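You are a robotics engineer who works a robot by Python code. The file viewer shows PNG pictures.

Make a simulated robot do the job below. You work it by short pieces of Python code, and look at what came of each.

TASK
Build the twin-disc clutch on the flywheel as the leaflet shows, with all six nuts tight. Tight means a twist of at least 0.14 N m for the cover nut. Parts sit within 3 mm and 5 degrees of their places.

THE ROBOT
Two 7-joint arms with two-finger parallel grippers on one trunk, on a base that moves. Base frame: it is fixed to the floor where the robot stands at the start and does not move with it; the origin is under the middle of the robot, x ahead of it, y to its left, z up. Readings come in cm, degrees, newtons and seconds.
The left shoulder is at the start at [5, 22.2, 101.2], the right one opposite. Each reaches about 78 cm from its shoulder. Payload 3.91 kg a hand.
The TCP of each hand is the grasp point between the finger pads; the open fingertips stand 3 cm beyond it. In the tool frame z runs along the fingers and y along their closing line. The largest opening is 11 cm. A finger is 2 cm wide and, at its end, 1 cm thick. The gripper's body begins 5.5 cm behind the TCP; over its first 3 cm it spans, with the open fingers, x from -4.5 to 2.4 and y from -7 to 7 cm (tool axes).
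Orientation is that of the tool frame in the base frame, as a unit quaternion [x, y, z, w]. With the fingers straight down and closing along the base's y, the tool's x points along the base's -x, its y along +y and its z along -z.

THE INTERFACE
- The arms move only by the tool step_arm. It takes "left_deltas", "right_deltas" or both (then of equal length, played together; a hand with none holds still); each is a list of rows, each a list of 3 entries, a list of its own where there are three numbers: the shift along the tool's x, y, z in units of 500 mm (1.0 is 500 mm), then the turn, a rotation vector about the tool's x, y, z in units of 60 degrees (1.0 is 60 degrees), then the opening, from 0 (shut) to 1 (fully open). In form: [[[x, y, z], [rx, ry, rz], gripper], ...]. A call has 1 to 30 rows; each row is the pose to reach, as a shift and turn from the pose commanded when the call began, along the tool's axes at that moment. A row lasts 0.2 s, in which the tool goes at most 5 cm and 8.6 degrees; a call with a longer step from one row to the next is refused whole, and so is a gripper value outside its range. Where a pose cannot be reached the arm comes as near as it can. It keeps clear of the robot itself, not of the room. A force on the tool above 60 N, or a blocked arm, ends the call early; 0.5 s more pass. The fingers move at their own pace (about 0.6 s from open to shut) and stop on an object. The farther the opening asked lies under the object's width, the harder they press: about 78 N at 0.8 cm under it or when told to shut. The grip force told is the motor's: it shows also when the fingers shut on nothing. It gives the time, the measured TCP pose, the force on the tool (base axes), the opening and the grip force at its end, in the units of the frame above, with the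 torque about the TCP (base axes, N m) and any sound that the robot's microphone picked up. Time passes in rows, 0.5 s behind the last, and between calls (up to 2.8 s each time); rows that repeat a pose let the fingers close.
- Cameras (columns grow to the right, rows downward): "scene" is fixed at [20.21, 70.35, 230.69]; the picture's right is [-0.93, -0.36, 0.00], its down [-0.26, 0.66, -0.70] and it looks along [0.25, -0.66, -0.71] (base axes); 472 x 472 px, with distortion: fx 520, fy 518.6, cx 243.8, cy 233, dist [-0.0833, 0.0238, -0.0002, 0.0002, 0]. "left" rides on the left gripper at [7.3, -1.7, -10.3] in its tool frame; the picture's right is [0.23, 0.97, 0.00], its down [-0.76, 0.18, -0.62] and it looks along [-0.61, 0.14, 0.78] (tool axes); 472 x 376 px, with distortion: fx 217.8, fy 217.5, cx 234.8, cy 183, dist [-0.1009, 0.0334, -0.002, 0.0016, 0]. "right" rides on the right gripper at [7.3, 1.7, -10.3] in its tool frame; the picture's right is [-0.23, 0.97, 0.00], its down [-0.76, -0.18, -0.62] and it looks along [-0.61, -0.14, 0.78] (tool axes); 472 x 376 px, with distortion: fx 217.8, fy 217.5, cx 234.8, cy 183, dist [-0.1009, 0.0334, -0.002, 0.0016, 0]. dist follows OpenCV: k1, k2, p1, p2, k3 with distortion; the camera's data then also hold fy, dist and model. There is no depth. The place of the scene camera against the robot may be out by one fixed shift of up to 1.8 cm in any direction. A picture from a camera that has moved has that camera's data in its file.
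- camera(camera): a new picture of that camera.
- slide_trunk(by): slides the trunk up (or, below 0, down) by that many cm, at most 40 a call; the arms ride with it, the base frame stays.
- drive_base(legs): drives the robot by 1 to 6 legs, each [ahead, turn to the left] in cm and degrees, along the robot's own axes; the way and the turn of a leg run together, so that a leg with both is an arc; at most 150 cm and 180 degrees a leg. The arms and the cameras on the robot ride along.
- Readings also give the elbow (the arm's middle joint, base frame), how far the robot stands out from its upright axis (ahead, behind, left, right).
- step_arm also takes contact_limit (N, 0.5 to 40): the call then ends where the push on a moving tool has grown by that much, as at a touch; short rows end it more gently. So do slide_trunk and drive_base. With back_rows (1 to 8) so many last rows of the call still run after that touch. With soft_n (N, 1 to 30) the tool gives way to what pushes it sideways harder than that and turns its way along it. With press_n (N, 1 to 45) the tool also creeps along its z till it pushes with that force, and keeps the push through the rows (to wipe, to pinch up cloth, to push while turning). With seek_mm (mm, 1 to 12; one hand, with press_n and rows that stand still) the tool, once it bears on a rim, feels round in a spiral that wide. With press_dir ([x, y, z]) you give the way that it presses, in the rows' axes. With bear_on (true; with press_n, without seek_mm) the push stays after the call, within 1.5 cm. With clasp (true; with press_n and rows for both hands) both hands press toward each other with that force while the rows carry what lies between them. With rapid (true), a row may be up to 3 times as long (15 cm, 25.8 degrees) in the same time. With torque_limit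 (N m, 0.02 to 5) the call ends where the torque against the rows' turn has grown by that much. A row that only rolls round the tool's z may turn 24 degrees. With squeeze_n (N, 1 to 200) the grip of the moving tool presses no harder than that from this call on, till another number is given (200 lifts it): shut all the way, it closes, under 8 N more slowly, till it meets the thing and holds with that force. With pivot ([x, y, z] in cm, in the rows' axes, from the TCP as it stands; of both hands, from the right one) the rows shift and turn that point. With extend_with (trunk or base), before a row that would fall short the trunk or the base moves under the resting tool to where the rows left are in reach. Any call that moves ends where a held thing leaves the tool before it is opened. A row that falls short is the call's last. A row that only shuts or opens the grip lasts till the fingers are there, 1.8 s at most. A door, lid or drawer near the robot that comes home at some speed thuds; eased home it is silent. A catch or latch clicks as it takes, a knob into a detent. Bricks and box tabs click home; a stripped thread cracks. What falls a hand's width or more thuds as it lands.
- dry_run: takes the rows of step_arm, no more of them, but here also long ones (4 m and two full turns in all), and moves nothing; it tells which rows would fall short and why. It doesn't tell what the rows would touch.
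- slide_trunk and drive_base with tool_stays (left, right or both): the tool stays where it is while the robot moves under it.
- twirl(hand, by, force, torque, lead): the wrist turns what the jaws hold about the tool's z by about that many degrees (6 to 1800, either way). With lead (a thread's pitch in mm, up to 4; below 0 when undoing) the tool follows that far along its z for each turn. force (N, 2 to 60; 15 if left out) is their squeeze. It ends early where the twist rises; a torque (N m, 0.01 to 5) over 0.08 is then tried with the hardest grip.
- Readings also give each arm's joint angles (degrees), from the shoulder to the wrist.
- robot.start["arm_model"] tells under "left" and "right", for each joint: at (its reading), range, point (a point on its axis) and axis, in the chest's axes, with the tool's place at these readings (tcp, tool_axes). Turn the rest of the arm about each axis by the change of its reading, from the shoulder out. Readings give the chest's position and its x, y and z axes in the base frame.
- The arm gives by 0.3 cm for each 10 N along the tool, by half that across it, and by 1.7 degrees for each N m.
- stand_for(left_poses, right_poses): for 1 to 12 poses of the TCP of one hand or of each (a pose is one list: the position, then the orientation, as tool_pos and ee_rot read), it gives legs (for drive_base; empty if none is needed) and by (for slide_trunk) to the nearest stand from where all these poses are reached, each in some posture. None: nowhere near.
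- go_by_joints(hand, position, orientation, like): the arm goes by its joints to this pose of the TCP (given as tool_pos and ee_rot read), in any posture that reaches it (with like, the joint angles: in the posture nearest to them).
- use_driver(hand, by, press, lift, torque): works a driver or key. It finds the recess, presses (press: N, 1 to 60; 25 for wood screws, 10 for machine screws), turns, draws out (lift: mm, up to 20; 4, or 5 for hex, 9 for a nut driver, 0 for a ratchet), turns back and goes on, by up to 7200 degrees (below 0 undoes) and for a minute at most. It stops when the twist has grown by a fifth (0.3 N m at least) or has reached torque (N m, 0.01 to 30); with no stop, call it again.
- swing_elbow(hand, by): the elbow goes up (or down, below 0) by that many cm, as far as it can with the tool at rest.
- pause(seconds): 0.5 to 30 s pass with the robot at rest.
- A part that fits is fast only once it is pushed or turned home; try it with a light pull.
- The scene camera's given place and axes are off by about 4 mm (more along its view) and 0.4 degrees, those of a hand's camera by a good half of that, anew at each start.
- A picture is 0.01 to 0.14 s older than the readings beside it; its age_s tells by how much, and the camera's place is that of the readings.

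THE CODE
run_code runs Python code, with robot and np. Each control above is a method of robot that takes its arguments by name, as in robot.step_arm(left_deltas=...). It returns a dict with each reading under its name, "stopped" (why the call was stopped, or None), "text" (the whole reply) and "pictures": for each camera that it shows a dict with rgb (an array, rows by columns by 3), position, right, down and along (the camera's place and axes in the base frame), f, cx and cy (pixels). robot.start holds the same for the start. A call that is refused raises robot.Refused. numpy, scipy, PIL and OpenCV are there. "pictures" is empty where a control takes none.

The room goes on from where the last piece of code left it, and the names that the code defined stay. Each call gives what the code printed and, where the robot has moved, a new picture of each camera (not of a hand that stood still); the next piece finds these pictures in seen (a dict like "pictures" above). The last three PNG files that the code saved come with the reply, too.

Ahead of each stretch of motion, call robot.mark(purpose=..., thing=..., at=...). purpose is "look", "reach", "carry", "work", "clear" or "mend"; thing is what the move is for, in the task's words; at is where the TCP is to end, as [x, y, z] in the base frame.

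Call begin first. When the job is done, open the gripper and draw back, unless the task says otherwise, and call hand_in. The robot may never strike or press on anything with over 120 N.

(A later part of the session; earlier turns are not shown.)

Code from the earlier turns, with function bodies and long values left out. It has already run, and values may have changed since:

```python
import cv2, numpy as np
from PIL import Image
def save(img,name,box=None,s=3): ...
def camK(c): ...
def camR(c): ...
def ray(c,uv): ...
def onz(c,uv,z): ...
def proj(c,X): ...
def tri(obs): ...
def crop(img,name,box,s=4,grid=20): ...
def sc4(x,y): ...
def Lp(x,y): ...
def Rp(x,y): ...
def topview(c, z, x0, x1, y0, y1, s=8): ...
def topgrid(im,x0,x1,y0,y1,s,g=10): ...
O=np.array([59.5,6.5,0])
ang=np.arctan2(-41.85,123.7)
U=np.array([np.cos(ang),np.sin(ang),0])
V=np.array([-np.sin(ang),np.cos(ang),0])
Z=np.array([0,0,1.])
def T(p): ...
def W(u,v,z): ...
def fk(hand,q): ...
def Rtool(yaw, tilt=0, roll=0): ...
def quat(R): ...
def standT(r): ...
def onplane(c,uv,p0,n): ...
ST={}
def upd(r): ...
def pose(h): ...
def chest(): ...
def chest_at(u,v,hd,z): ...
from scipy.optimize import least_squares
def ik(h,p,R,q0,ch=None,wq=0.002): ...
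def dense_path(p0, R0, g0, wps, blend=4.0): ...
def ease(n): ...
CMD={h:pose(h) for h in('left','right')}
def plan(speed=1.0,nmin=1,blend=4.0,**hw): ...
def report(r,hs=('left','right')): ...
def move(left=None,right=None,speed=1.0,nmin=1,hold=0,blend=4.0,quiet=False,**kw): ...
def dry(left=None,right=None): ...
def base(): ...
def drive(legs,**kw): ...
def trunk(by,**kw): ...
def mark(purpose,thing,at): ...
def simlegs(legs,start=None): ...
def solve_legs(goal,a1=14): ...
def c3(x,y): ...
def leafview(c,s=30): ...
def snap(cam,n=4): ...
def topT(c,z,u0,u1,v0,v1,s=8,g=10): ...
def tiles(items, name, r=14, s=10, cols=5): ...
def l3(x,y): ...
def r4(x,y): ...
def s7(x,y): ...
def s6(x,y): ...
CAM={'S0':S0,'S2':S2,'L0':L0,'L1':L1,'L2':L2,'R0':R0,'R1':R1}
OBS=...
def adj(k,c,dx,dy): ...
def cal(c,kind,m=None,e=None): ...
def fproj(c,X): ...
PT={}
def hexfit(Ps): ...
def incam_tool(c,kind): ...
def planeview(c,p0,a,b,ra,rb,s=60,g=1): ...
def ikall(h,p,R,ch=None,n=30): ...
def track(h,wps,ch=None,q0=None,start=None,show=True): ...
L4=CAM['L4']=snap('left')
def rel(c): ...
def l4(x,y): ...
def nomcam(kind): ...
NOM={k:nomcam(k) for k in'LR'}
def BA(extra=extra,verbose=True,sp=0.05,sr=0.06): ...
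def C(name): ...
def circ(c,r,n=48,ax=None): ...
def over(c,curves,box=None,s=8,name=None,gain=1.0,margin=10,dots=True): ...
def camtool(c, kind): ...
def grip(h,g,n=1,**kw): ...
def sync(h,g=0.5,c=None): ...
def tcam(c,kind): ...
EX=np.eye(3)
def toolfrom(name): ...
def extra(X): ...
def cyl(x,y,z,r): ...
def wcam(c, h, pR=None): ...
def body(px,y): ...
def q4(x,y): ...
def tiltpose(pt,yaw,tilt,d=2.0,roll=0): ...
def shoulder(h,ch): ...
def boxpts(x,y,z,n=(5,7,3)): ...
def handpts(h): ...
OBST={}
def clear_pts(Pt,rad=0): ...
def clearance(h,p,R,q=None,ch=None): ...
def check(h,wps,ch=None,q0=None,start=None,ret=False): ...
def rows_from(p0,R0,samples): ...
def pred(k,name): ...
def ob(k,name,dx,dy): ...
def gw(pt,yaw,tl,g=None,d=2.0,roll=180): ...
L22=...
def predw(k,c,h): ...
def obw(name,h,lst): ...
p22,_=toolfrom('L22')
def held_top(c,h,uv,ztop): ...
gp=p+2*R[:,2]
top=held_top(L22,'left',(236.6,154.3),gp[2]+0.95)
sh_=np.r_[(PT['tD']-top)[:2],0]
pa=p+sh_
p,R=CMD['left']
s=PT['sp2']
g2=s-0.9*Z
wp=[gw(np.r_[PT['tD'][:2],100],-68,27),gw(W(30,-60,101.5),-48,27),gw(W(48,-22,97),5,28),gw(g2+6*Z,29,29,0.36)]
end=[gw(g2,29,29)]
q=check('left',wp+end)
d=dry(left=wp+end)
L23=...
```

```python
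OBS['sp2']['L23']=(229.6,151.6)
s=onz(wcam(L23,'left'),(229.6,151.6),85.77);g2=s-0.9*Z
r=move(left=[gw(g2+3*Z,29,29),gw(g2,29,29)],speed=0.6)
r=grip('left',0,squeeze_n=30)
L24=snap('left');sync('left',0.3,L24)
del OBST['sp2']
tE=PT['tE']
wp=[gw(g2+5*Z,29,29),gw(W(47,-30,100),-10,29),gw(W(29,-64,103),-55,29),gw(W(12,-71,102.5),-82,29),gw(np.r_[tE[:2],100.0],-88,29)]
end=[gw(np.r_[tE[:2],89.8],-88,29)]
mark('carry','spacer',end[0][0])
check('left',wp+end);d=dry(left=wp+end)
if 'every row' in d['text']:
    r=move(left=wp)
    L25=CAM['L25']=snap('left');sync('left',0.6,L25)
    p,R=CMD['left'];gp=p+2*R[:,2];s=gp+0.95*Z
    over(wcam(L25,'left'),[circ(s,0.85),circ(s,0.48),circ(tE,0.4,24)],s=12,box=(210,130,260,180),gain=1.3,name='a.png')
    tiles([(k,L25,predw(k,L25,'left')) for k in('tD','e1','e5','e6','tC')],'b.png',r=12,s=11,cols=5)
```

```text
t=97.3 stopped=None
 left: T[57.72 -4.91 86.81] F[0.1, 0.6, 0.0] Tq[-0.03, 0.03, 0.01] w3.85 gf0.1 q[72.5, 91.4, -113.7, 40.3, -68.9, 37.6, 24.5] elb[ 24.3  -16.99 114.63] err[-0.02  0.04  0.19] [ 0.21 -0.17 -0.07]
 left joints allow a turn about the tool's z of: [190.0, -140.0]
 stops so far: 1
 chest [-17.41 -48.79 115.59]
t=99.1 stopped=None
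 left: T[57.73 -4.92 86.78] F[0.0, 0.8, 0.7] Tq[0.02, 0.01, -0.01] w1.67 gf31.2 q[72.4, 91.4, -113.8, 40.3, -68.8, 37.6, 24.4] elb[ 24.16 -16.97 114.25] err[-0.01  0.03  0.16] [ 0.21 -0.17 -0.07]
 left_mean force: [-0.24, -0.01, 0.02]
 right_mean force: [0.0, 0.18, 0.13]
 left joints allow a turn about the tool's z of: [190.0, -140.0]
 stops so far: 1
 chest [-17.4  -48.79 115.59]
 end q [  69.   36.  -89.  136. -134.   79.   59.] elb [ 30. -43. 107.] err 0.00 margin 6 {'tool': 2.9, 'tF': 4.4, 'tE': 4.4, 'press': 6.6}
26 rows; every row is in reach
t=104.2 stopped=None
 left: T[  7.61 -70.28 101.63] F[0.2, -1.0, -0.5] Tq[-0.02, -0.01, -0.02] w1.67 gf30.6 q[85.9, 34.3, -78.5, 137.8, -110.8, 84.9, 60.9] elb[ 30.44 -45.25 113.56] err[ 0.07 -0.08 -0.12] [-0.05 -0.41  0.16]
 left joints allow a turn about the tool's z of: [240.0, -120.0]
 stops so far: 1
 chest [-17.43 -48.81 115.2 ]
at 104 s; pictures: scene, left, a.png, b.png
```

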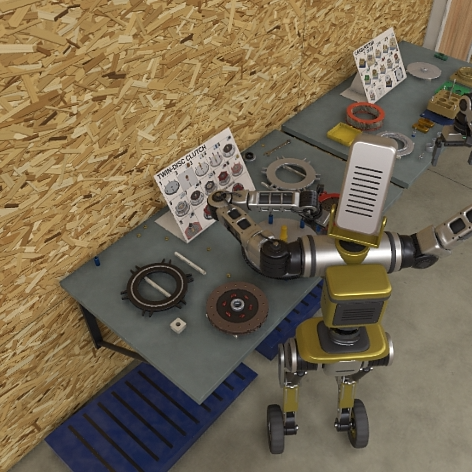

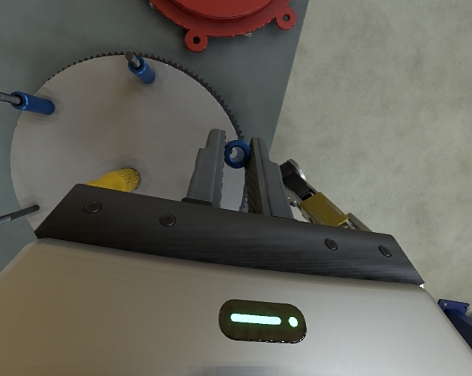

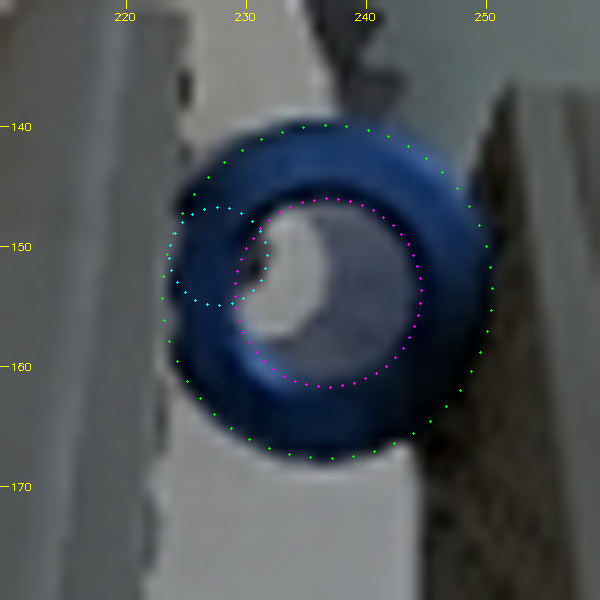

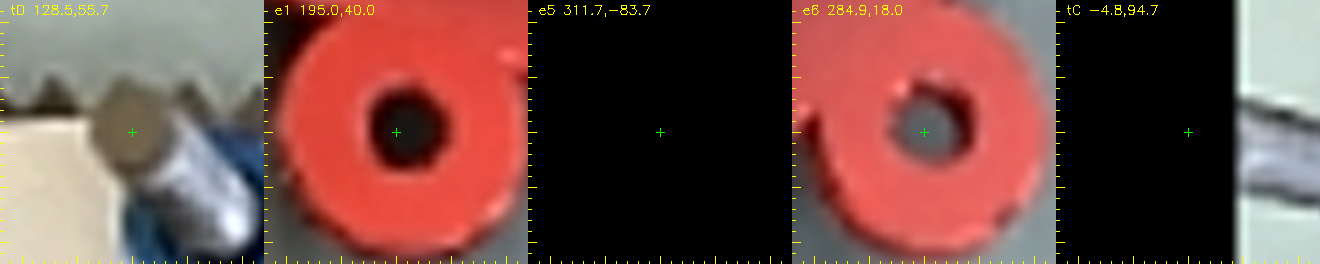

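```python
obw('L25','left',[('tD',0.1,-0.2),('e1',1.1,-0.3),('e6',0.8,-0.7)])
def seat_spacer(h,stud,top,d=2.0):
    p,R=CMD[h];gp=p+d*R[:,2]
    pa=p+np.r_[(stud-top)[:2],0];pa[2]=p[2]+(96.3-gp[2])
    move(**{h:[(pa+1.5*Z,None,None),(pa,None,None)]},speed=0.5,quiet=True)
    r=move(**{h:[(pa-7.0*Z,None,None)]},nmin=14,contact_limit=5)
    p,R=CMD[h];z=(p+d*R[:,2])[2];print('grasp point z',z);return z
z=seat_spacer('left',PT['tE']+0.05*U,gp)
if z<90.2:
    mark('clear','spacer',CMD['left'][0]+10*Z)
    r=grip('left',0.33)
    s=PT['sp3'];g3=s-0.9*Z
    mark('reach','spacer',gw(g3,18,45)[0])
    wp=[gw(np.r_[PT['tE'][:2],100],-88,29),gw(W(13,-71,102.5),-82,29),gw(W(29,-64,103),-55,29),gw(W(50,-30,99),-8,36),gw(g3+5.5*Z-1.5*U,18,45,0.36)]
    end=[gw(g3,18,45)]
    q=check('left',wp+end);d=dry(left=wp+end)
    for st,yw in(('tB',-80),('tB',-100)):
        check('left',[gw(g3+5*Z-2*U,18,45),gw(W(53,-30,98),-10,45),gw(W(38,-54,101),-55,45),gw(np.r_[PT[st][:2],100.5],yw,45),gw(np.r_[PT[st][:2],89.8],yw,45)],q0=q,start=end[0][:2])
```

```text
t=108.5 stopped=stopped in row 14 (left hand): the force on the tool changed by as much as was asked; the commanded pose now lies on the row's line, as far along as the tool got
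 left: T[  7.61 -70.33  91.69] F[-1.0, 1.1, 0.9] Tq[-0.01, 0.01, 0.0] w1.67 gf30.7 q[72.5, 35.3, -91.4, 136.1, -133.3, 77.9, 61.0] elb[ 30.5  -43.78 107.66] err[0. 0. 0.] [0. 0. 0.]
 left joints allow a turn about the tool's z of: [300.0, -160.0]
 stops so far: 1
 stopped in row 14 (left hand): the force on the tool changed by as much as was asked; the commanded pose now lies on the row's line, as far along as the tool got
 chest [-17.44 -48.87 115.49]
grasp point z 89.9380651478569
t=109.1 stopped=None
 left: T[  7.6  -70.31  91.69] F[0.1, -0.3, -0.2] Tq[0.0, 0.0, -0.01] w3.62 gf0.1 q[72.5, 35.6, -91.4, 136.2, -133.3, 77.8, 60.8] elb[ 30.15 -43.53 107.64] err[0.   0.02 0.  ] [0. 0. 0.]
 left_mean force: [-0.07, 0.07, 0.36]
 right_mean force: [0.16, -0.54, -0.1]
 left joints allow a turn about the tool's z of: [300.0, -160.0]
 stops so far: 1
 chest [-17.44 -48.88 115.49]
 end q [  62.   77. -100.   35.  -90.   23.   38.] elb [ 28. -23. 111.] err 0.00 margin 6 {'tool': 3.3, 'press': 4.3, 'wall': 4.9, 'table': 5.1}
25 rows; every row is in reach
 end q [  62.   91.  -88.  131. -121.   26.   19.] elb [ 24. -17. 115.] err 0.00 margin 9 {'tA': 1.7, 'tB': 4.8, 'fly': 5.0, 'press': 5.5}
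 end q [ 65.  90. -88. 120. -73.  31. -41.] elb [ 25. -18. 115.] err 0.00 margin 13 {'tA': 4.5, 'tB': 4.8, 'fly': 5.2, 'press': 5.5}
at 109 s; pictures: scene, left
```

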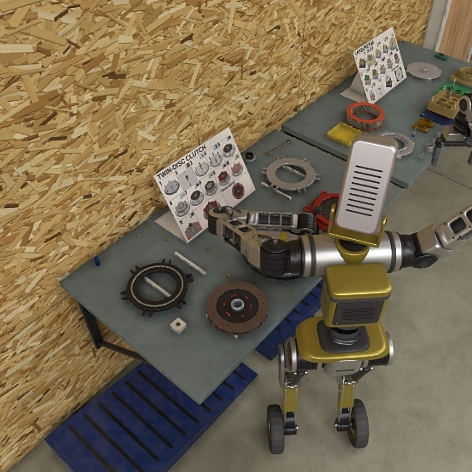

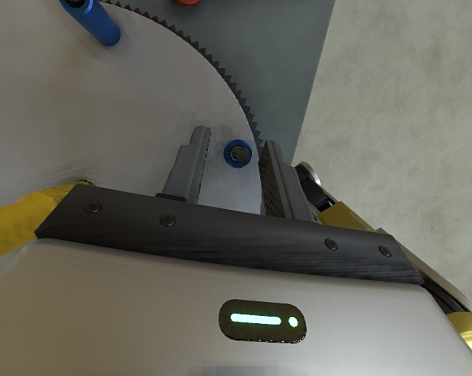

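```python
r=move(left=wp)
L26=CAM['L26']=snap('left');sync('left',0.6,L26)
over(wcam(L26,'left'),[circ(s,0.85),circ(s,0.48),circ(s-3.9*Z,0.85)],name='a.png',s=14,margin=15,gain=1.4)
print(predw('sp3',L26,'left'))
```

```text
t=114.5 stopped=None
 left: T[ 65.26 -15.65  91.51] F[0.4, -0.8, -0.3] Tq[0.0, 0.01, 0.01] w3.94 gf0.1 q[71.0, 88.5, -96.5, 52.0, -107.8, 32.2, 47.7] elb[ 25.24 -18.36 114.35] err[-0.13 -0.03 -0.25] [-0.05  0.08 -0.08]
 left joints allow a turn about the tool's z of: [220.0, -120.0]
 stops so far: 1
 chest [-17.44 -48.88 115.49]
(np.float64(234.9586131343962), np.float64(150.21547523099042))
at 115 s; pictures: scene, left, a.png
```

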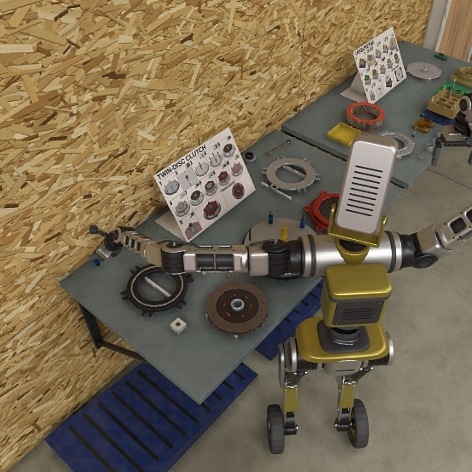

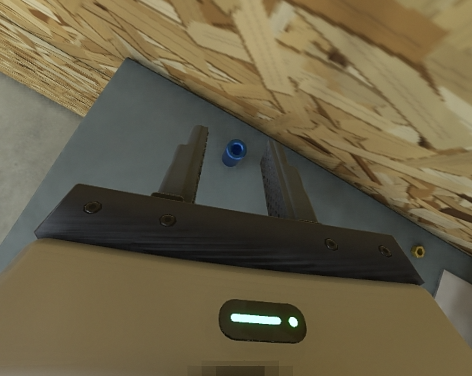

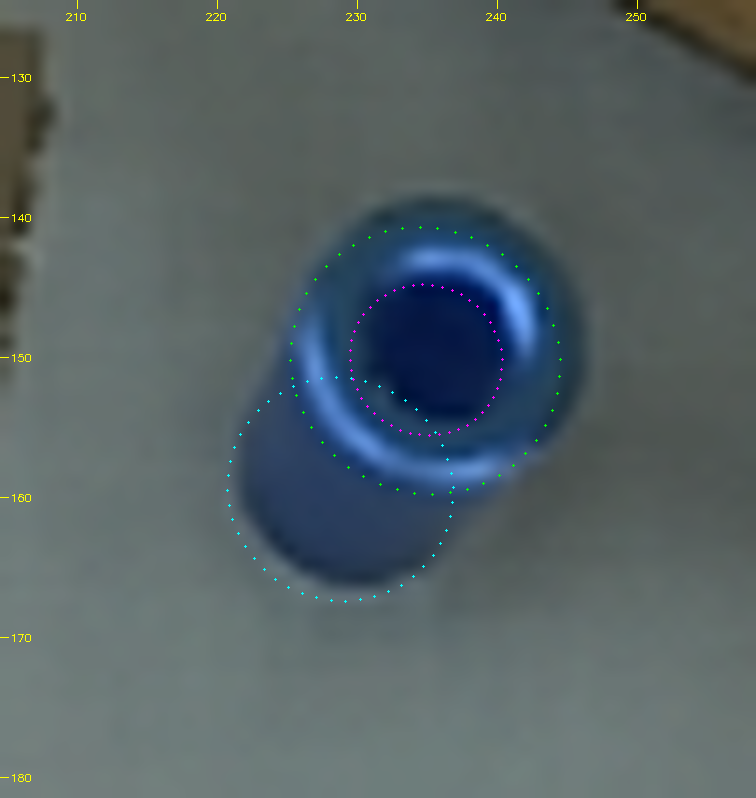

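```python
OBS['sp3']['L26']=(236.3,148.7)
s=onz(wcam(L26,'left'),(236.3,148.7),85.77);g3=s-0.9*Z;print(T(s))
r=move(left=[gw(g3+2.8*Z-0.4*U,18,45),gw(g3,18,45)],speed=0.6)
r=grip('left',0,squeeze_n=30)
L27=snap('left');sync('left',0.3,L27)
del OBST['sp3']
tB=PT['tB']
wp=[gw(g3+5*Z-1.5*U,18,45),gw(W(53,-30,98),-10,45),gw(W(38,-54,101.5),-58,45),gw(np.r_[tB[:2],100.0],-95,45)]
end=[gw(np.r_[tB[:2],89.8],-95,45)]
mark('carry','spacer',end[0][0])
check('left',wp+end);d=dry(left=wp+end)
if 'every row' in d['text']:
    r=move(left=wp)
    L28=CAM['L28']=snap('left');sync('left',0.6,L28)
    p,R=CMD['left'];gp=p+2*R[:,2];s=gp+0.9*Z
    over(wcam(L28,'left'),[circ(s,0.85),circ(s,0.48),circ(tB,0.4,24),circ(s-3.9*Z,0.85)],s=12,box=(205,130,260,190),gain=1.3,name='a.png')
    tiles([(k,L28,predw(k,L28,'left')) for k in('tA','tC','tD','tE','tF')],'b.png',r=12,s=11,cols=5)
```

```text
[ 68.38 -15.18  85.77]
t=115.7 stopped=None
 left: T[ 67.02 -15.74  86.12] F[0.8, -0.1, -0.3] Tq[-0.02, 0.0, 0.0] w3.94 gf0.0 q[60.6, 76.4, -97.9, 33.5, -89.2, 23.5, 36.7] elb[ 27.77 -23.13 110.89] err[-0.06 -0.11 -0.16] [-0.16  0.08 -0.12]
 left joints allow a turn about the tool's z of: [210.0, -130.0]
 stops so far: 1
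 chest [-17.42 -48.88 115.49]
t=117.3 stopped=None
 left: T[ 67.01 -15.71  86.13] F[-0.6, 0.1, -1.0] Tq[-0.02, 0.0, -0.01] w1.67 gf29.5 q[60.5, 76.4, -97.9, 33.4, -89.2, 23.4, 36.7] elb[ 27.77 -23.13 110.89] err[-0.06 -0.08 -0.15] [-0.1  -0.03  0.03]
 left_mean force: [0.09, 0.02, -0.08]
 right_mean force: [-0.13, -0.09, -0.23]
 left joints allow a turn about the tool's z of: [210.0, -130.0]
 stops so far: 1
 chest [-17.43 -48.87 115.49]
 end q [ 63.  90. -87. 123. -82.  28. -29.] elb [ 25. -18. 115.] err 0.00 margin 14 {'tA': 3.8, 'tB': 4.8, 'fly': 5.0, 'wall': 5.5}
21 rows; every row is in reach
t=121.6 stopped=None
 left: T[ 29.44 -57.28 101.45] F[-0.3, -0.5, 0.0] Tq[-0.02, 0.0, 0.02] w1.67 gf29.6 q[77.6, 94.9, -79.3, 127.6, -74.1, 45.4, -22.9] elb[ 23.14 -16.13 115.68] err[-0.1   0.08  0.04] [0.15 0.08 0.05]
 left joints allow a turn about the tool's z of: [150.0, -190.0]
 stops so far: 1
 chest [-17.4  -48.86 115.38]
at 122 s; pictures: scene, left, a.png, b.png
```

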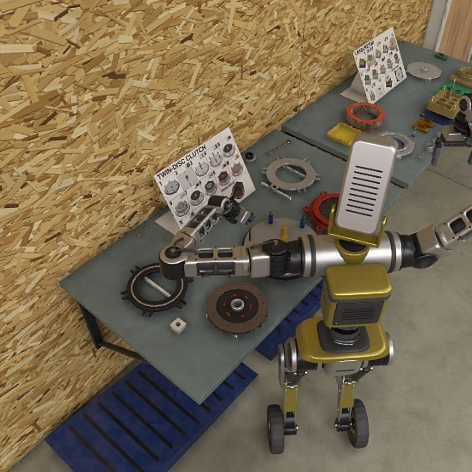

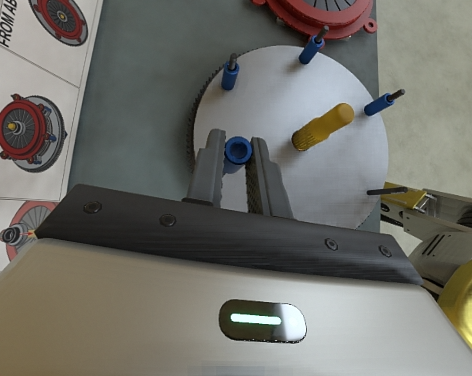

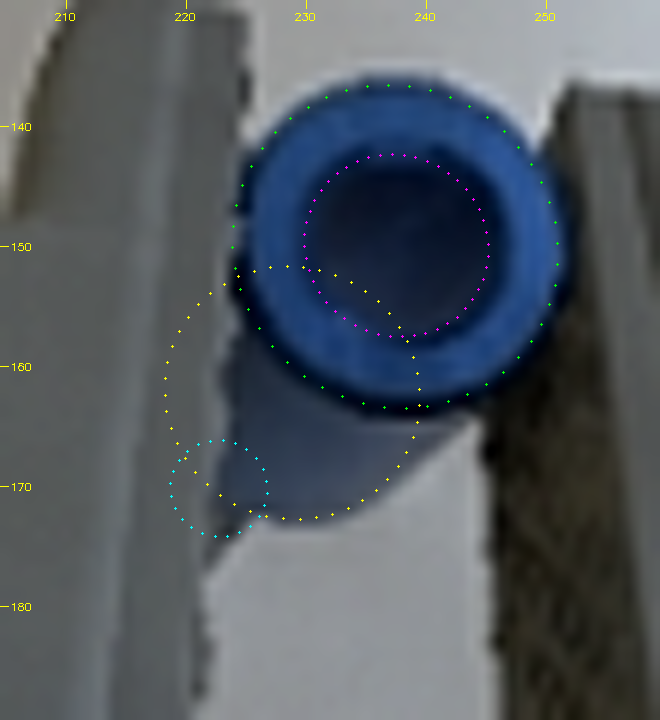

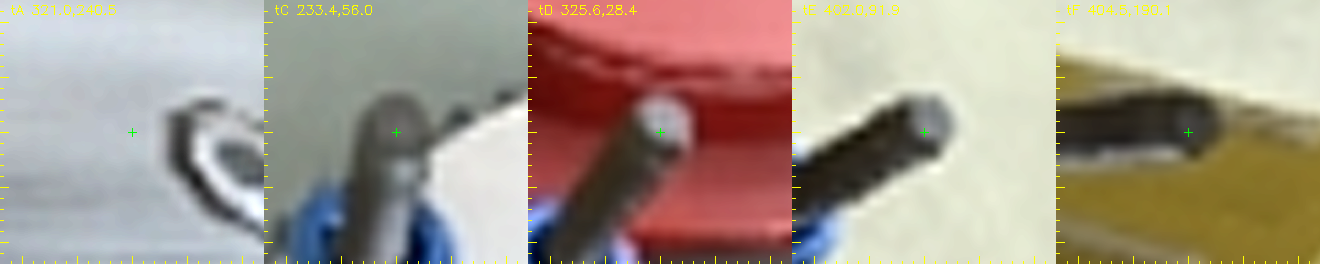

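```python
obw('L28','left',[('tC',0.1,-0.9),('tD',0.2,-1.0),('tE',0.3,-0.9),('tF',0.3,-0.7)])
BA(extra,verbose=['tB','tA'],sp=0.08)
p28,R28=toolfrom('L28');print(T(p28),T(CMD['left'][0]))
CMD['left']=(p28,R28)
p,R=CMD['left'];gp=p+2*R[:,2]
top=held_top(L28,'left',(238.4,149.9),gp[2]+0.95);print(T(top),T(gp))
z=seat_spacer('left',PT['tB'],top)
```

```text
mount {'S': array([-0.49, -0.31,  0.04, -0.22, -0.03, -0.15]), 'L': array([-0.05,  0.21, -0.01,  0.14,  0.05,  0.  ]), 'R': array([ 0.14,  0.16, -0.18, -0.37, -0.07,  0.12])} [0.96 2.99 0.08] 
sd [0.4  0.48 0.25 0.14 0.11 0.08 0.02 0.05 0.08 0.07 0.05 0.05 0.03 0.06 0.08 0.1  0.07 0.07 0.02 0.07 0.02]
cost 42.1 212 finger rms [0.36, 0.42]
tA [ 18.57 -52.37  92.79] [0.04 0.04 0.09] {'S0': (-0.1, -0.0), 'L1': (-0.2, 0.1), 'L6': (-0.3, -0.1), 'L11': (0.3, -0.1)}
tB [ 29.44 -58.73  92.79] [0.05 0.04 0.09] {'S0': (0.1, -0.3), 'L1': (0.3, 0.2), 'R1': (0.0, 0.2), 'L11': (-0.0, -0.1)}
[ 29.54 -57.24 101.4 ] [ 29.53 -57.29 101.42]
[ 29.37 -58.63 100.93] [ 29.42 -58.65  99.98]
t=126.2 stopped=stopped in row 14 (left hand): the force on the tool changed by as much as was asked; the commanded pose now lies on the row's line, as far along as the tool got
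 left: T[ 29.66 -57.36  91.09] F[-1.1, -0.4, 0.5] Tq[-0.01, 0.03, 0.0] w1.67 gf29.0 q[65.3, 90.2, -88.9, 122.9, -82.1, 27.8, -28.6] elb[ 24.67 -17.66 114.6 ] err[0. 0. 0.] [0. 0. 0.]
 left joints allow a turn about the tool's z of: [140.0, -200.0]
 stops so far: 1
 stopped in row 14 (left hand): the force on the tool changed by as much as was asked; the commanded pose now lies on the row's line, as far along as the tool got
 chest [-17.41 -48.87 115.38]
grasp point z 89.6739391840777
at 126 s; pictures: scene, left
```

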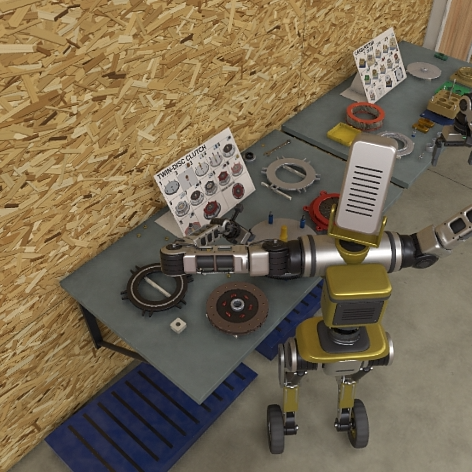

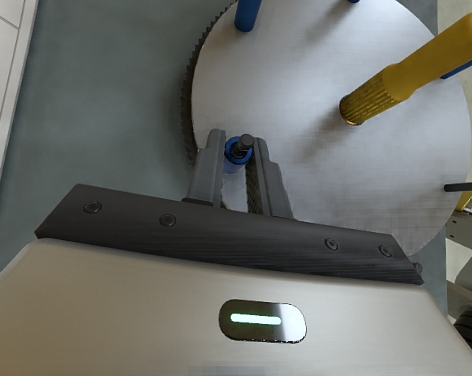

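```python
OBS['ttop']={'L28':(344,112)}
mark('clear','spacer',W(22,-40,106))
r=grip('left',0.33)
wp=[gw(np.r_[PT['tB'][:2],99],-95,45),(W(27,-44,107),Rtool(-55,12,180),0.6)]
check('left',wp);d=dry(left=wp)
if 'every row' in d['text']:
    r=move(left=wp)
    L29=CAM['L29']=snap('left');sync('left',0.6,L29)
    crop(L29['rgb'],'a.png',(0,0,472,250),3)
```

```text
t=126.7 stopped=None
 left: T[ 29.66 -57.36  91.09] F[-0.5, 0.3, 0.2] Tq[-0.01, -0.02, -0.02] w3.67 gf0.1 q[65.3, 90.2, -88.9, 122.9, -82.1, 27.8, -28.6] elb[ 24.67 -17.66 114.6 ] err[0. 0. 0.] [0. 0. 0.]
 left_mean force: [0.13, 0.06, -0.05]
 right_mean force: [0.1, -0.06, -0.16]
 left joints allow a turn about the tool's z of: [140.0, -200.0]
 stops so far: 1
 chest [-17.4  -48.86 115.38]
 end q [ 81. 102. -56. 137. -75.  95.  29.] elb [ 20. -14. 117.] err 0.00 margin 6 {'tA': 4.8, 'tB': 6.6, 'fly': 7.7, 'tool': 10.5}
11 rows; every row is in reach
t=129.5 stopped=None
 left: T[ 27.06 -43.87 107.09] F[0.0, 1.4, 0.8] Tq[0.0, -0.02, 0.0] w6.86 gf0.0 q[79.2, 102.8, -54.2, 136.9, -74.9, 94.4, 27.8] elb[ 19.91 -13.53 117.86] err[0.09 0.1  0.09] [-0.1   0.31  0.01]
 left joints allow a turn about the tool's z of: [200.0, -140.0]
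 stops so far: 1
 chest [-17.44 -48.7  115.3 ]
at 130 s; pictures: scene, left, a.png
```

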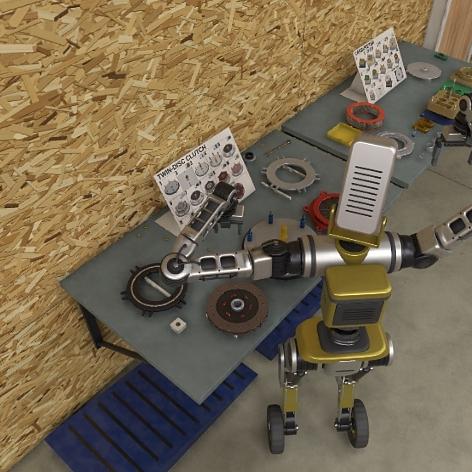

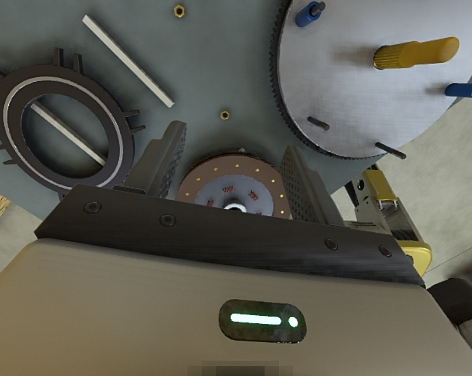

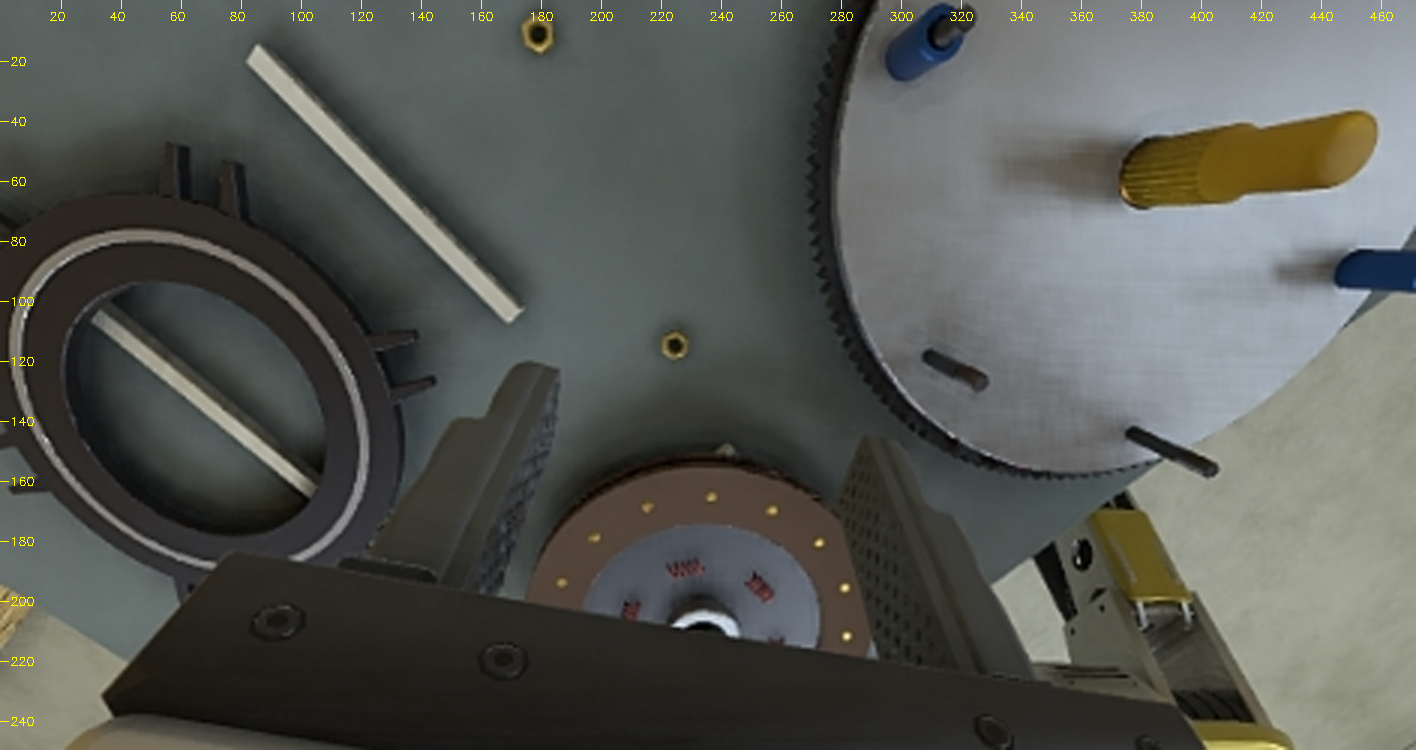

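```python
def fitcircle(obs,c0,r0,tilt=False,fixr=False):
    # obs: list of (cam, [uv...]); circle in table frame c0=(u,v,z)
    rays=[(np.array(c['position']),np.atleast_2d(ray(c,np.array(l,float)))) for c,l in obs]
    def f(x):
        c=W(*x[:3]);n=Z+(x[4]*U+x[5]*V if tilt else 0);n=n/np.linalg.norm(n);r=[]
        for o,d in rays:
            t=((c-o)@n)/(d@n);X=o+d*t[:,None];r.append((np.linalg.norm(X-c,axis=1)-(r0 if fixr else x[3]))*30/t)
        return np.r_[np.concatenate(r),1e-3*x[4:],1e-4*(x[3]-r0)]
    s=least_squares(f,np.r_[c0,r0,0,0],loss='soft_l1',f_scale=0.1)
    print('c',s.x[:3],'r %.2f'%s.x[3],'normal lean (u,v) deg',np.degrees(s.x[4:]),'rms %.3f'%np.sqrt(np.mean(s.fun**2)));return s.x
riv=[(C('L29'),[l3(*p) for p in[(562,582),(595,538),(647,507),(711,497),(772,510),(819,543),(845,588),(847,636)]]),
(C('L1'),[l3(*p) for p in[(1061,70),(1063,137),(1087,187),(1127,216),(1177,221),(1235,203),(1296,161),(1355,97),(1408,12)]]),
(C('L3'),[l3(*p) for p in[(647,41),(724,72),(803,70),(881,29)]]),
(C('L0'),[Lp(*p) for p in[(473,303),(413,260),(346,238),(282,243),(238,271),(219,318),(228,373),(258,424),(302,473)]])]
xd=fitcircle(riv,(13,-33,85.5),9,tilt=True)
OBS['hub']={'L0':Lp(376,398),'L1':l3(1231,48),'S2':s6(1125,628),'R0':Rp(863,347)}
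print(T(tri([(C(c),uv) for c,uv in OBS['hub'].items()])[0]))
# pressure plate: bright ridge
rid=[(C('L29'),[l3(*p) for p in[(140,235),(60,252),(22,300),(17,370),(45,450),(100,515),(180,563),(320,550),(358,490),(357,400),(310,315),(230,255)]]),
(C('L3'),[l3(*p) for p in[(655,325),(580,343),(530,395),(525,475),(580,541),(670,563),(760,530),(800,450),(775,378),(720,338)]]),
(C('L9'),[l3(*p) for p in[(360,327),(270,352),(222,420),(235,500),(275,555),(450,347),(520,395),(582,520),(550,597)]])]
xp=fitcircle(rid,(41,-22,85),8.5,tilt=True)
cd=W(*xd[:3]);cpp=W(*xp[:3])
ims=[over(C('L1'),[circ(cd,xd[3]),circ(cd,10.75),circ(cd+1.0*Z,2.3),circ(cd+1.0*Z,1.4)],box=(330,0,472,95),s=7),over(C('L0'),[circ(cd,xd[3]),circ(cd,10.75),circ(cd+1.0*Z,2.3),circ(cd+1.0*Z,1.4)],box=(30,78,172,173),s=7)]
Image.fromarray(np.vstack(ims)).save('a.png')
crop(np.clip(L4['rgb']*1.8,0,255).astype(np.uint8),'b.png',(0,0,120,125),8,10)
```

```text
c [ 13.67 -32.9   85.7 ] r 8.99 normal lean (u,v) deg [-0.7  -0.14] rms 0.027
[ 13.67 -32.88  86.21]
c [ 42.09 -21.79  84.39] r 9.12 normal lean (u,v) deg [ 0.   -0.63] rms 0.075
at 130 s; pictures: a.png, b.png
```

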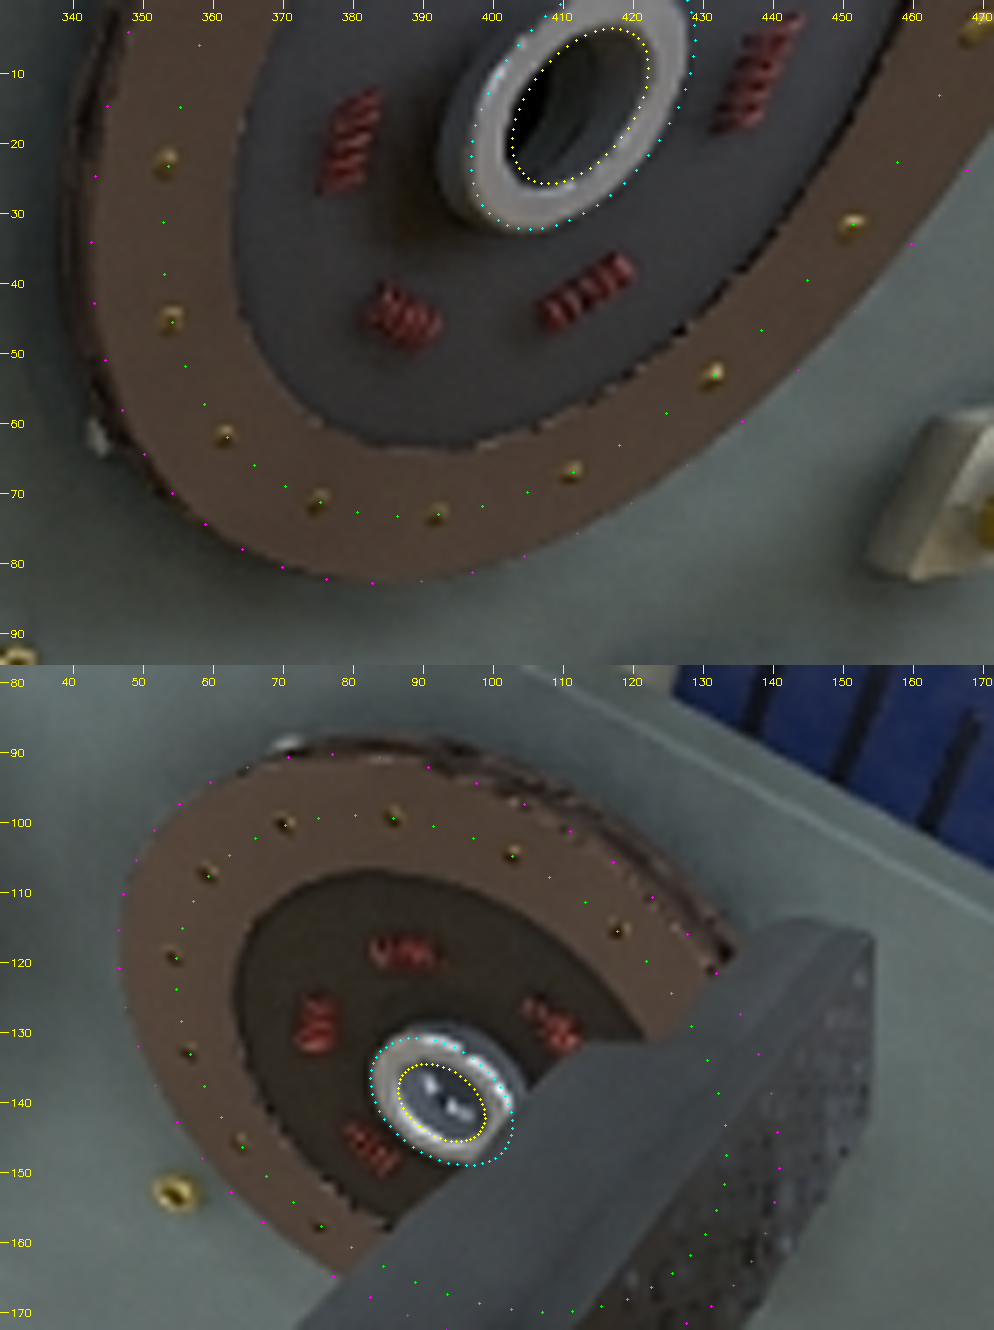

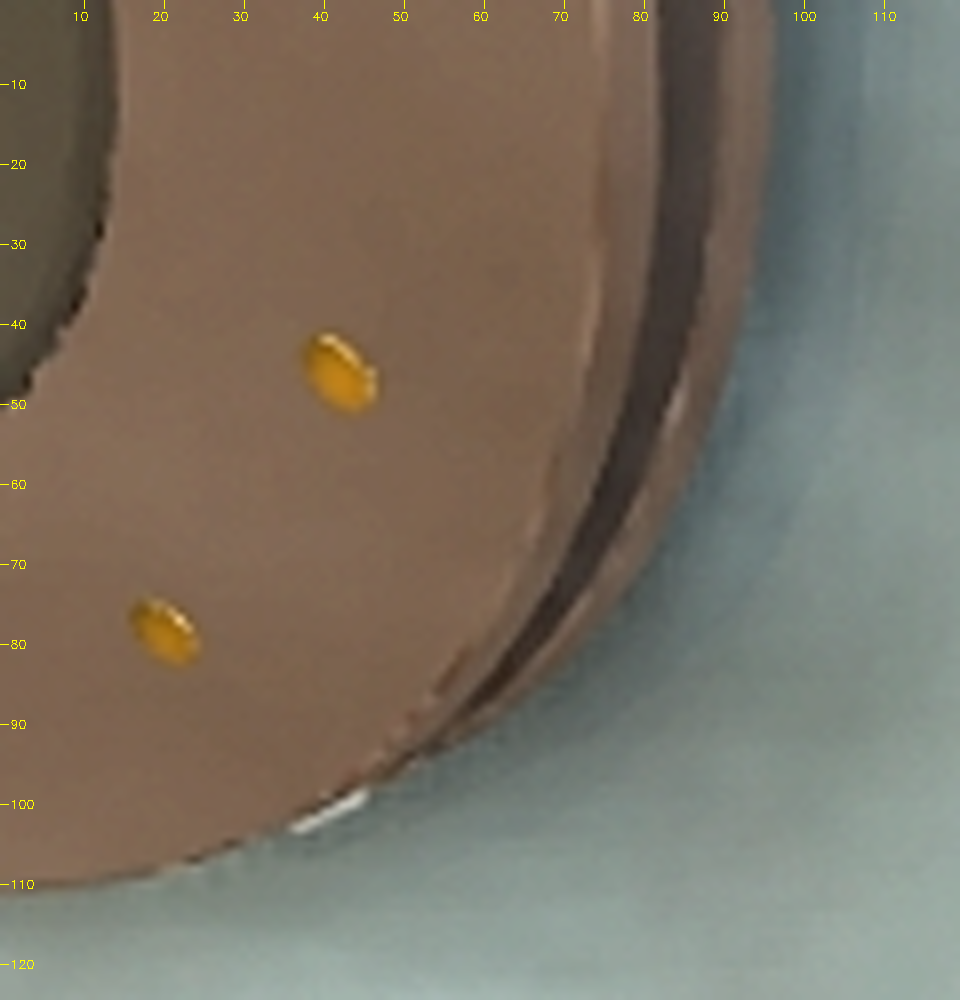

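```python
del OBS['ttop'];del OBS['hub']
def wallview(c,u,s=12):
    A,B=np.meshgrid(np.arange(-5,-50,-1/s),np.arange(100,80,-1/s))
    Pw=O+u*U+A.reshape(-1,1)*V+B.reshape(-1,1)*Z
    uv=fproj(c,Pw).astype(np.float32).reshape(A.shape+(2,))
    ok=(uv[...,0]>0)&(uv[...,0]<471)&(uv[...,1]>0)&(uv[...,1]<235)
    im=cv2.remap(c['rgb'],uv[...,0],uv[...,1],cv2.INTER_LINEAR).astype(float)
    ok&=(im[...,0]>1.25*im[...,2])&(im[...,0]>60)
    return im.mean(2),ok
for u in np.arange(72,78.1,0.5):
    out=[]
    for a,b in(('L2','L26'),('L3','L26'),('L2','L23')):
        (i1,m1),(i2,m2)=wallview(C(a),u),wallview(C(b),u);m=m1&m2
        h1=cv2.GaussianBlur(i1,(0,0),3)-cv2.GaussianBlur(i1,(0,0),15);h2=cv2.GaussianBlur(i2,(0,0),3)-cv2.GaussianBlur(i2,(0,0),15)
        out.append((round(np.corrcoef(h1[m],h2[m])[0,1],2),int(m.sum())) if m.sum()>50 else None)
    print(u,out)
S5=snap('scene',8);CAM['S5']=S5
Sc=C('S5')
bz=[T(onz(Sc,(249.2,155.3),z)) for z in(83.5,84,84.5,85)];print(bz)
over(Sc,[circ(onz(Sc,(249.2,155.3),84.3),1.9),circ(np.r_[onz(Sc,(249.2,155.3),84.3)[:2],82.7],2.7)],box=(225,125,330,205),s=11,name='a.png');
print('n6',T(onz(Sc,(262.3,144.8),82.4)))
```

```text
72.0 [(np.float64(-0.01), 43397), None, (np.float64(-0.11), 24875)]
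72.5 [(np.float64(0.23), 46075), None, (np.float64(0.14), 26853)]
73.0 [(np.float64(0.55), 48163), None, (np.float64(0.4), 27960)]
73.5 [(np.float64(0.21), 48298), None, (np.float64(0.06), 28301)]
74.0 [(np.float64(0.08), 48141), None, (np.float64(-0.15), 28219)]
74.5 [(np.float64(0.07), 47685), None, (np.float64(-0.18), 27910)]
75.0 [(np.float64(-0.04), 47225), None, (np.float64(-0.12), 27640)]
75.5 [(np.float64(-0.06), 46976), None, (np.float64(-0.11), 27371)]
76.0 [(np.float64(-0.05), 46180), None, (np.float64(-0.08), 26730)]
76.5 [(np.float64(-0.05), 44840), None, (np.float64(-0.07), 25695)]
77.0 [(np.float64(-0.04), 43340), None, (np.float64(-0.07), 24454)]
77.5 [(np.float64(-0.03), 41721), None, (np.float64(-0.02), 23142)]
78.0 [(np.float64(-0.05), 40113), None, (np.float64(0.02), 21834)]
[array([  66.39, -103.24,   83.5 ]), array([  65.97, -102.73,   84.  ]), array([  65.55, -102.22,   84.5 ]), array([  65.13, -101.7 ,   85.  ])]
n6 [  67.82 -114.87   82.4 ]
at 130 s; pictures: a.png
```

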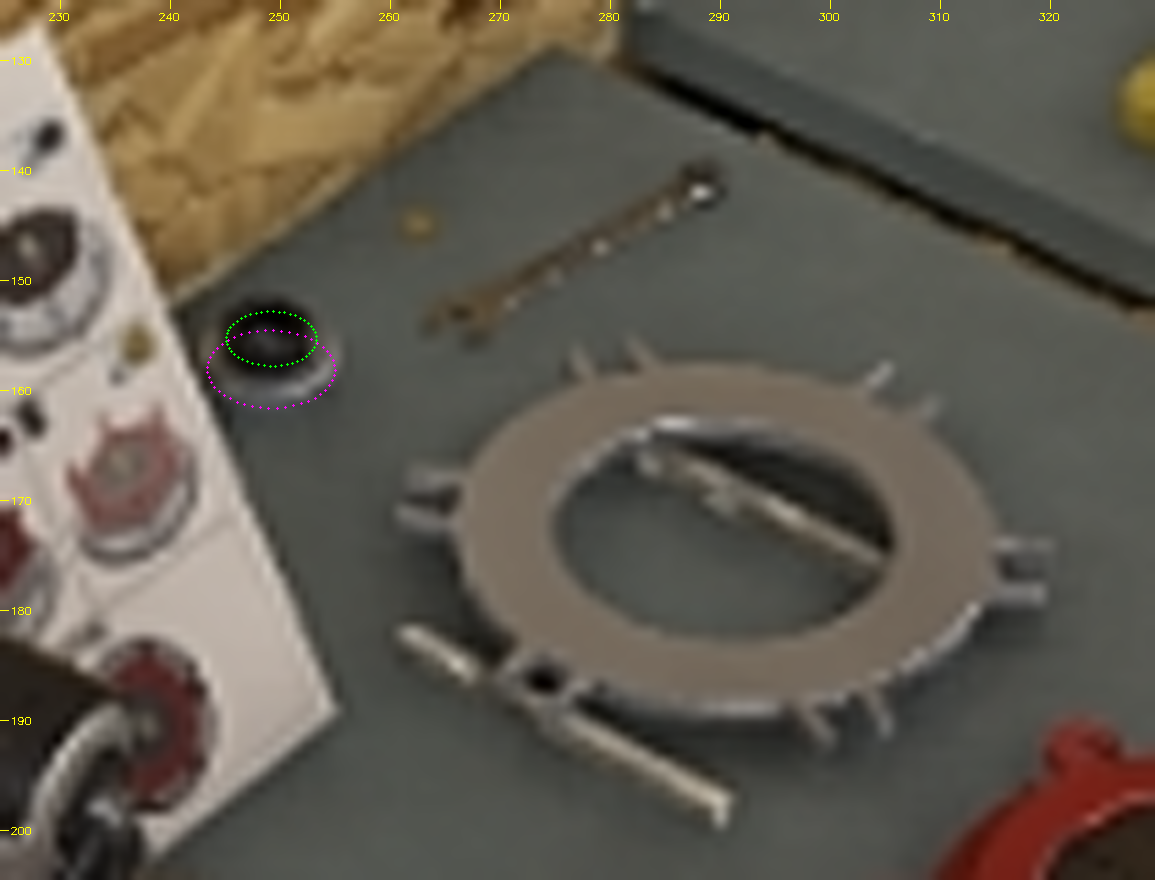

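```python
OBST['bear']=(66.7,-103.3,2.7,84.5);OBST['inter']=(42.5,-104,14,84.5);OBST['press']=(42.1,-21.8,14,84.5);OBST['discs']=(13.7,-32.9,11,86.6)
g6=PT['sp6']-0.7*Z
for yaw in(25,35,45,55,65):
    row=[]
    for tl in(35,40,45,50,55):
        p,R=tiltpose(g6,yaw,tl,2.2,180);c=clearance('right',p,R);k=min(c,key=c.get);w=T(p-19*R[:,2])
        row.append(f"{tl}: {k} {c[k]:.1f} d={np.linalg.norm(w-[0.6,-99,103]):.1f}")
    print(yaw,' | '.join(row))
for st in('tA','tF'):
  for tl in(45,50):
    row=[]
    for yaw in(-60,-30,0,15,30,45,60,90):
        p,R=tiltpose(np.r_[PT[st][:2],90.0],yaw,tl,2.2,180);c=clearance('right',p,R);k=min(c,key=c.get);row.append(f"{yaw}: {k} {c[k]:.1f}")
    print(st,tl,' | '.join(row))
```

```text
25 35: leaflet -2.4 d=55.1 | 40: leaflet -2.1 d=53.8 | 45: leaflet -1.8 d=52.6 | 50: leaflet -1.6 d=51.5 | 55: leaflet -1.3 d=50.6
35 35: leaflet -1.4 d=56.1 | 40: leaflet -1.0 d=54.9 | 45: leaflet -0.7 d=53.8 | 50: leaflet -0.3 d=52.9 | 55: leaflet 0.0 d=52.1
45 35: leaflet -0.3 d=57.4 | 40: leaflet 0.2 d=56.4 | 45: leaflet 0.6 d=55.6 | 50: leaflet 1.0 d=54.8 | 55: bear 1.3 d=54.2
55 35: leaflet 0.7 d=59.1 | 40: leaflet 1.4 d=58.3 | 45: leaflet 2.0 d=57.6 | 50: bear 2.1 d=57.1 | 55: bear 1.3 d=56.7
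65 35: leaflet 0.6 d=61.0 | 40: wall 1.3 d=60.4 | 45: wall 1.6 d=60.0 | 50: wall 1.9 d=59.7 | 55: bear 1.3 d=59.4
tA 45 -60: tA 5.1 | -30: tF 3.2 | 0: tF 0.7 | 15: tF 1.7 | 30: tF 1.8 | 45: tool 0.6 | 60: tool -0.6 | 90: tool 0.3
tA 50 -60: discs 4.9 | -30: tF 3.1 | 0: tF 0.3 | 15: tF 0.7 | 30: tF 0.9 | 45: tool 0.5 | 60: tool -0.7 | 90: tool -0.5
tF 45 -60: tF 5.1 | -30: tF 5.1 | 0: tF 5.1 | 15: tF 5.1 | 30: tE 3.2 | 45: tE 1.0 | 60: tE 0.7 | 90: tE 1.8
tF 50 -60: tF 5.2 | -30: tF 5.2 | 0: tF 5.2 | 15: fly 5.1 | 30: tE 3.1 | 45: tE 0.9 | 60: tE 0.3 | 90: tE 0.9
at 130 s; pictures: none, as the robot has not moved
```

```python
tl_=cal(NOM['L'],'L');print([onplane(tl_,p,np.array([0,0,-5.5]),EX[2]) for p in[(78,184),(391,234)]])
chD=chest_at(-19.2,-91,48,104)
print(shoulder('right',chD),shoulder('left',chD))
P5=(np.r_[PT['sp5'][:2],86.7],Rtool(-30,0,180))
P6=tiltpose(g6,53,48,2.2,180)
PF=tiltpose(np.r_[PT['tF'][:2],91.5],70,48,2.2,180)
PA=(np.r_[PT['tA'][:2],91.6],Rtool(70,0,180))
for nm,Pz in(('sp5',P5),('sp6',P6),('F',PF),('A',PA)):
    sols=ikall('right',*Pz,chD,30);print(nm)
    for fam in(1,-1):
        ss=sorted([s for s in sols if s[0][5]*fam>0 and s[0][2]>0],key=lambda s:abs(s[1][2]-110))
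        for q,el,mg in ss[:2]: print('   ',q.round(),el.round(),round(mg))
```

```text
[array([ 2.2 , -5.47, -5.5 ]), array([ 2.27,  5.5 , -5.5 ])]
[   0.64 -102.14  104.  ] [-32.35 -72.43 104.  ]
sp5
    [ 88.  23.  86. 139.  87.  94. -85.] [ 29. -92. 103.] 5
    [ 81.  24.  86. 139.  89. 101. -85.] [ 28. -92. 100.] 5
    [ 98.  23.  86. 139. -96. -85.  96.] [ 28. -91. 108.] 5
    [  79.   24.   86.  139.  -90. -103.   95.] [ 28. -92.  99.] 5
sp6
    [ 77.  31.  78.  38. 158.  78. -76.] [ 29. -96.  99.] 6
    [  63.   37.   45.   38. -164.   79.  -62.] [ 29. -99.  95.] 0
    [ 95.  33. 116.  38. -66. -67.  92.] [ 30. -96. 105.] 31
    [ 94.  32. 114.  38. -64. -68.  92.] [ 30. -96. 105.] 33
F
A
at 130 s; pictures: none, as the robot has not moved
```

```python
def handpts(h,hw=5.8):
    s=-1 if h=='left' else 1
    return np.vstack([boxpts((-4.5,2.4),(-hw,hw),(-8.5,-5.5),(6,11,3)),boxpts((-4.5,3.5),(-6.5,6.5),(-11.5,-8.5),(5,9,2)),boxpts((5.5,10.5),(s*1.7-2.5,s*1.7+2.5),(-14,-9),(4,4,4)),
        np.vstack([circ([0,0,z],4.6,12,EX[:2]) for z in(-13,-16,-19,-23)])])
HP={h:handpts(h) for h in('left','right')}
for nm,Pz in(('sp5',P5),('sp6',P6),('F',PF),('A',PA)):
    sols=ikall('right',*Pz,chD,40);print(nm,len(sols))
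    for fam in(1,-1):
        ss=sorted([s for s in sols if s[0][5]*fam>0 and s[0][2]<0],key=lambda s:abs(s[1][2]-108))
        for q,el,mg in ss[:2]: print('   ',q.round(),el.round(),round(mg))
# continuous path from the parked posture
cp,cR=chest();p,R=pose('right');st=(chD[0]+chD[1]@cR.T@(p-cp),chD[1]@cR.T@R);print(T(st[0]),np.degrees(np.arctan2(*(-st[1][:2,0])[::-1])-ang))
for roll in(0,90,-90):
    check('right',[(np.r_[PT['sp5'][:2],95],Rtool(60,0,roll),None),(np.r_[PT['sp5'][:2],86.7],None,None)],chD,start=st)
```

```text
sp5 11
sp6 29
    [ 107.   62. -147.   38.   -5.   41.  -66.] [  30. -108.  107.] 0
    [ 102.   64. -133.   38.  -18.   42.  -61.] [  30. -109.  106.] 14
    [ 103.   64. -136.   38.  164.  -42.  118.] [  30. -109.  106.] 0
    [  91.   67. -107.   38.  141.  -45.  126.] [  29. -110.  104.] 23
F 19
    [ 103.   23.  -98.  129. -131.   78.   92.] [ 26. -88. 110.] 15
    [  91.   24.  -87.  129. -135.   86.   84.] [ 27. -88. 104.] 15
    [ 108.   23. -102.  129.   50.  -74.  -85.] [ 26. -89. 112.] 15
    [  78.   22.  -75.  129.   39.  -95. -106.] [ 26. -88.  98.] 15
A 17
    [ 97.   6. -88.  57. -86.  96.  29.] [ 21. -81. 108.] 19
    [ 104.    6. -102.   57.  -73.   89.   28.] [ 21. -81. 111.] 26
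    [ 103.    6. -100.   57.  105.  -90. -152.] [ 21. -81. 110.] 20
    [  88.    4.  -70.   57.   77. -105. -151.] [ 21. -80. 104.] 10
[ 25.52 -94.62 122.36] 47.7372815100113
 end q [ 108.  147.  -87.  136.   89. -115.  -23.] elb [  -1. -131.   97.] err 2.93 margin 0 {'cover': 5.8, 'sp5': 6.4, 'table': 8.8, 'inter': 10.8}
 end q [ 108.  147.  -87.  136.   89. -115.   67.] elb [  -1. -131.   97.] err 2.93 margin 0 {'cover': 6.1, 'sp5': 6.4, 'table': 8.8, 'inter': 10.3}
 end q [ 108.  147.  -87.  136.   89. -115. -113.] elb [  -1. -131.   97.] err 2.93 margin 0 {'cover': 5.7, 'sp5': 6.4, 'table': 8.8, 'inter': 11.0}
at 130 s; pictures: none, as the robot has not moved
```

```python
b0=(T(ST['chest position'])[:2],base()[1]);print(b0,base())
def f(x): return simlegs([[-14,-30],[x[0],-38],[x[1],x[2]]],b0)[-1]-np.array([-23.5,-95.0,42])
s=least_squares(f,[50,14,156]);x=s.x;legs=[[-14,-30],[x[0],-38],[x[1],x[2]]];print(legs,s.fun)
tr=simlegs(legs,b0);print(tr[::5])
mark('reach','spacer (beside the leaflet)',P6[0])
r=drive(legs)
```

```text
(array([-17.44, -48.7 ]), np.float64(-46.10837002201161)) (array([-16.92, -48.93]), np.float64(-46.10837002201161))
[[-14, -30], [np.float64(55.64783054467142), -38], [np.float64(9.4578266422914), np.float64(156.10837002201197)]] [ 0. -0. -0.]
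[[ -17.92  -48.19  -47.61]
 [ -20.11  -45.46  -55.11]
 [ -21.91  -42.46  -62.61]
 [ -23.32  -39.26  -70.11]
 [ -23.51  -39.29  -78.01]
 [ -21.76  -53.08  -87.51]
 [ -22.3   -66.96  -97.01]
 [ -25.14  -80.57 -106.51]
 [ -29.16  -91.44 -106.3 ]
 [ -29.03  -93.76  -67.28]
 [ -27.47  -95.48  -28.25]
 [ -25.17  -95.83   10.78]]
t=140.7 stopped=None
 left: T[-27.02 -50.22 107.02] F[0.1, -0.9, 0.5] Tq[0.02, 0.0, 0.0] w6.57 gf0.0 q[79.0, 102.6, -53.9, 137.0, -75.3, 94.5, 28.0] elb[-57.64 -56.76 117.05] err[0. 0. 0.] [0. 0. 0.]
 right: T[  20.75 -102.98  133.64] F[0.0, -0.3, 0.8] Tq[0.03, 0.02, -0.01] w10.99 gf0.1 q[11.2, 142.0, 17.8, 86.1, 145.4, -114.9, 12.9] elb[   5.01 -123.    139.  ] err[0. 0. 0.] [0. 0. 0.]
 stops so far: 1
 cut short: leg 3
 chest [-23.51 -94.87 115.21]
base (array([-23.39, -94.5 ]), np.float64(42.09162997798838))
at 141 s; pictures: scene, right, left
```

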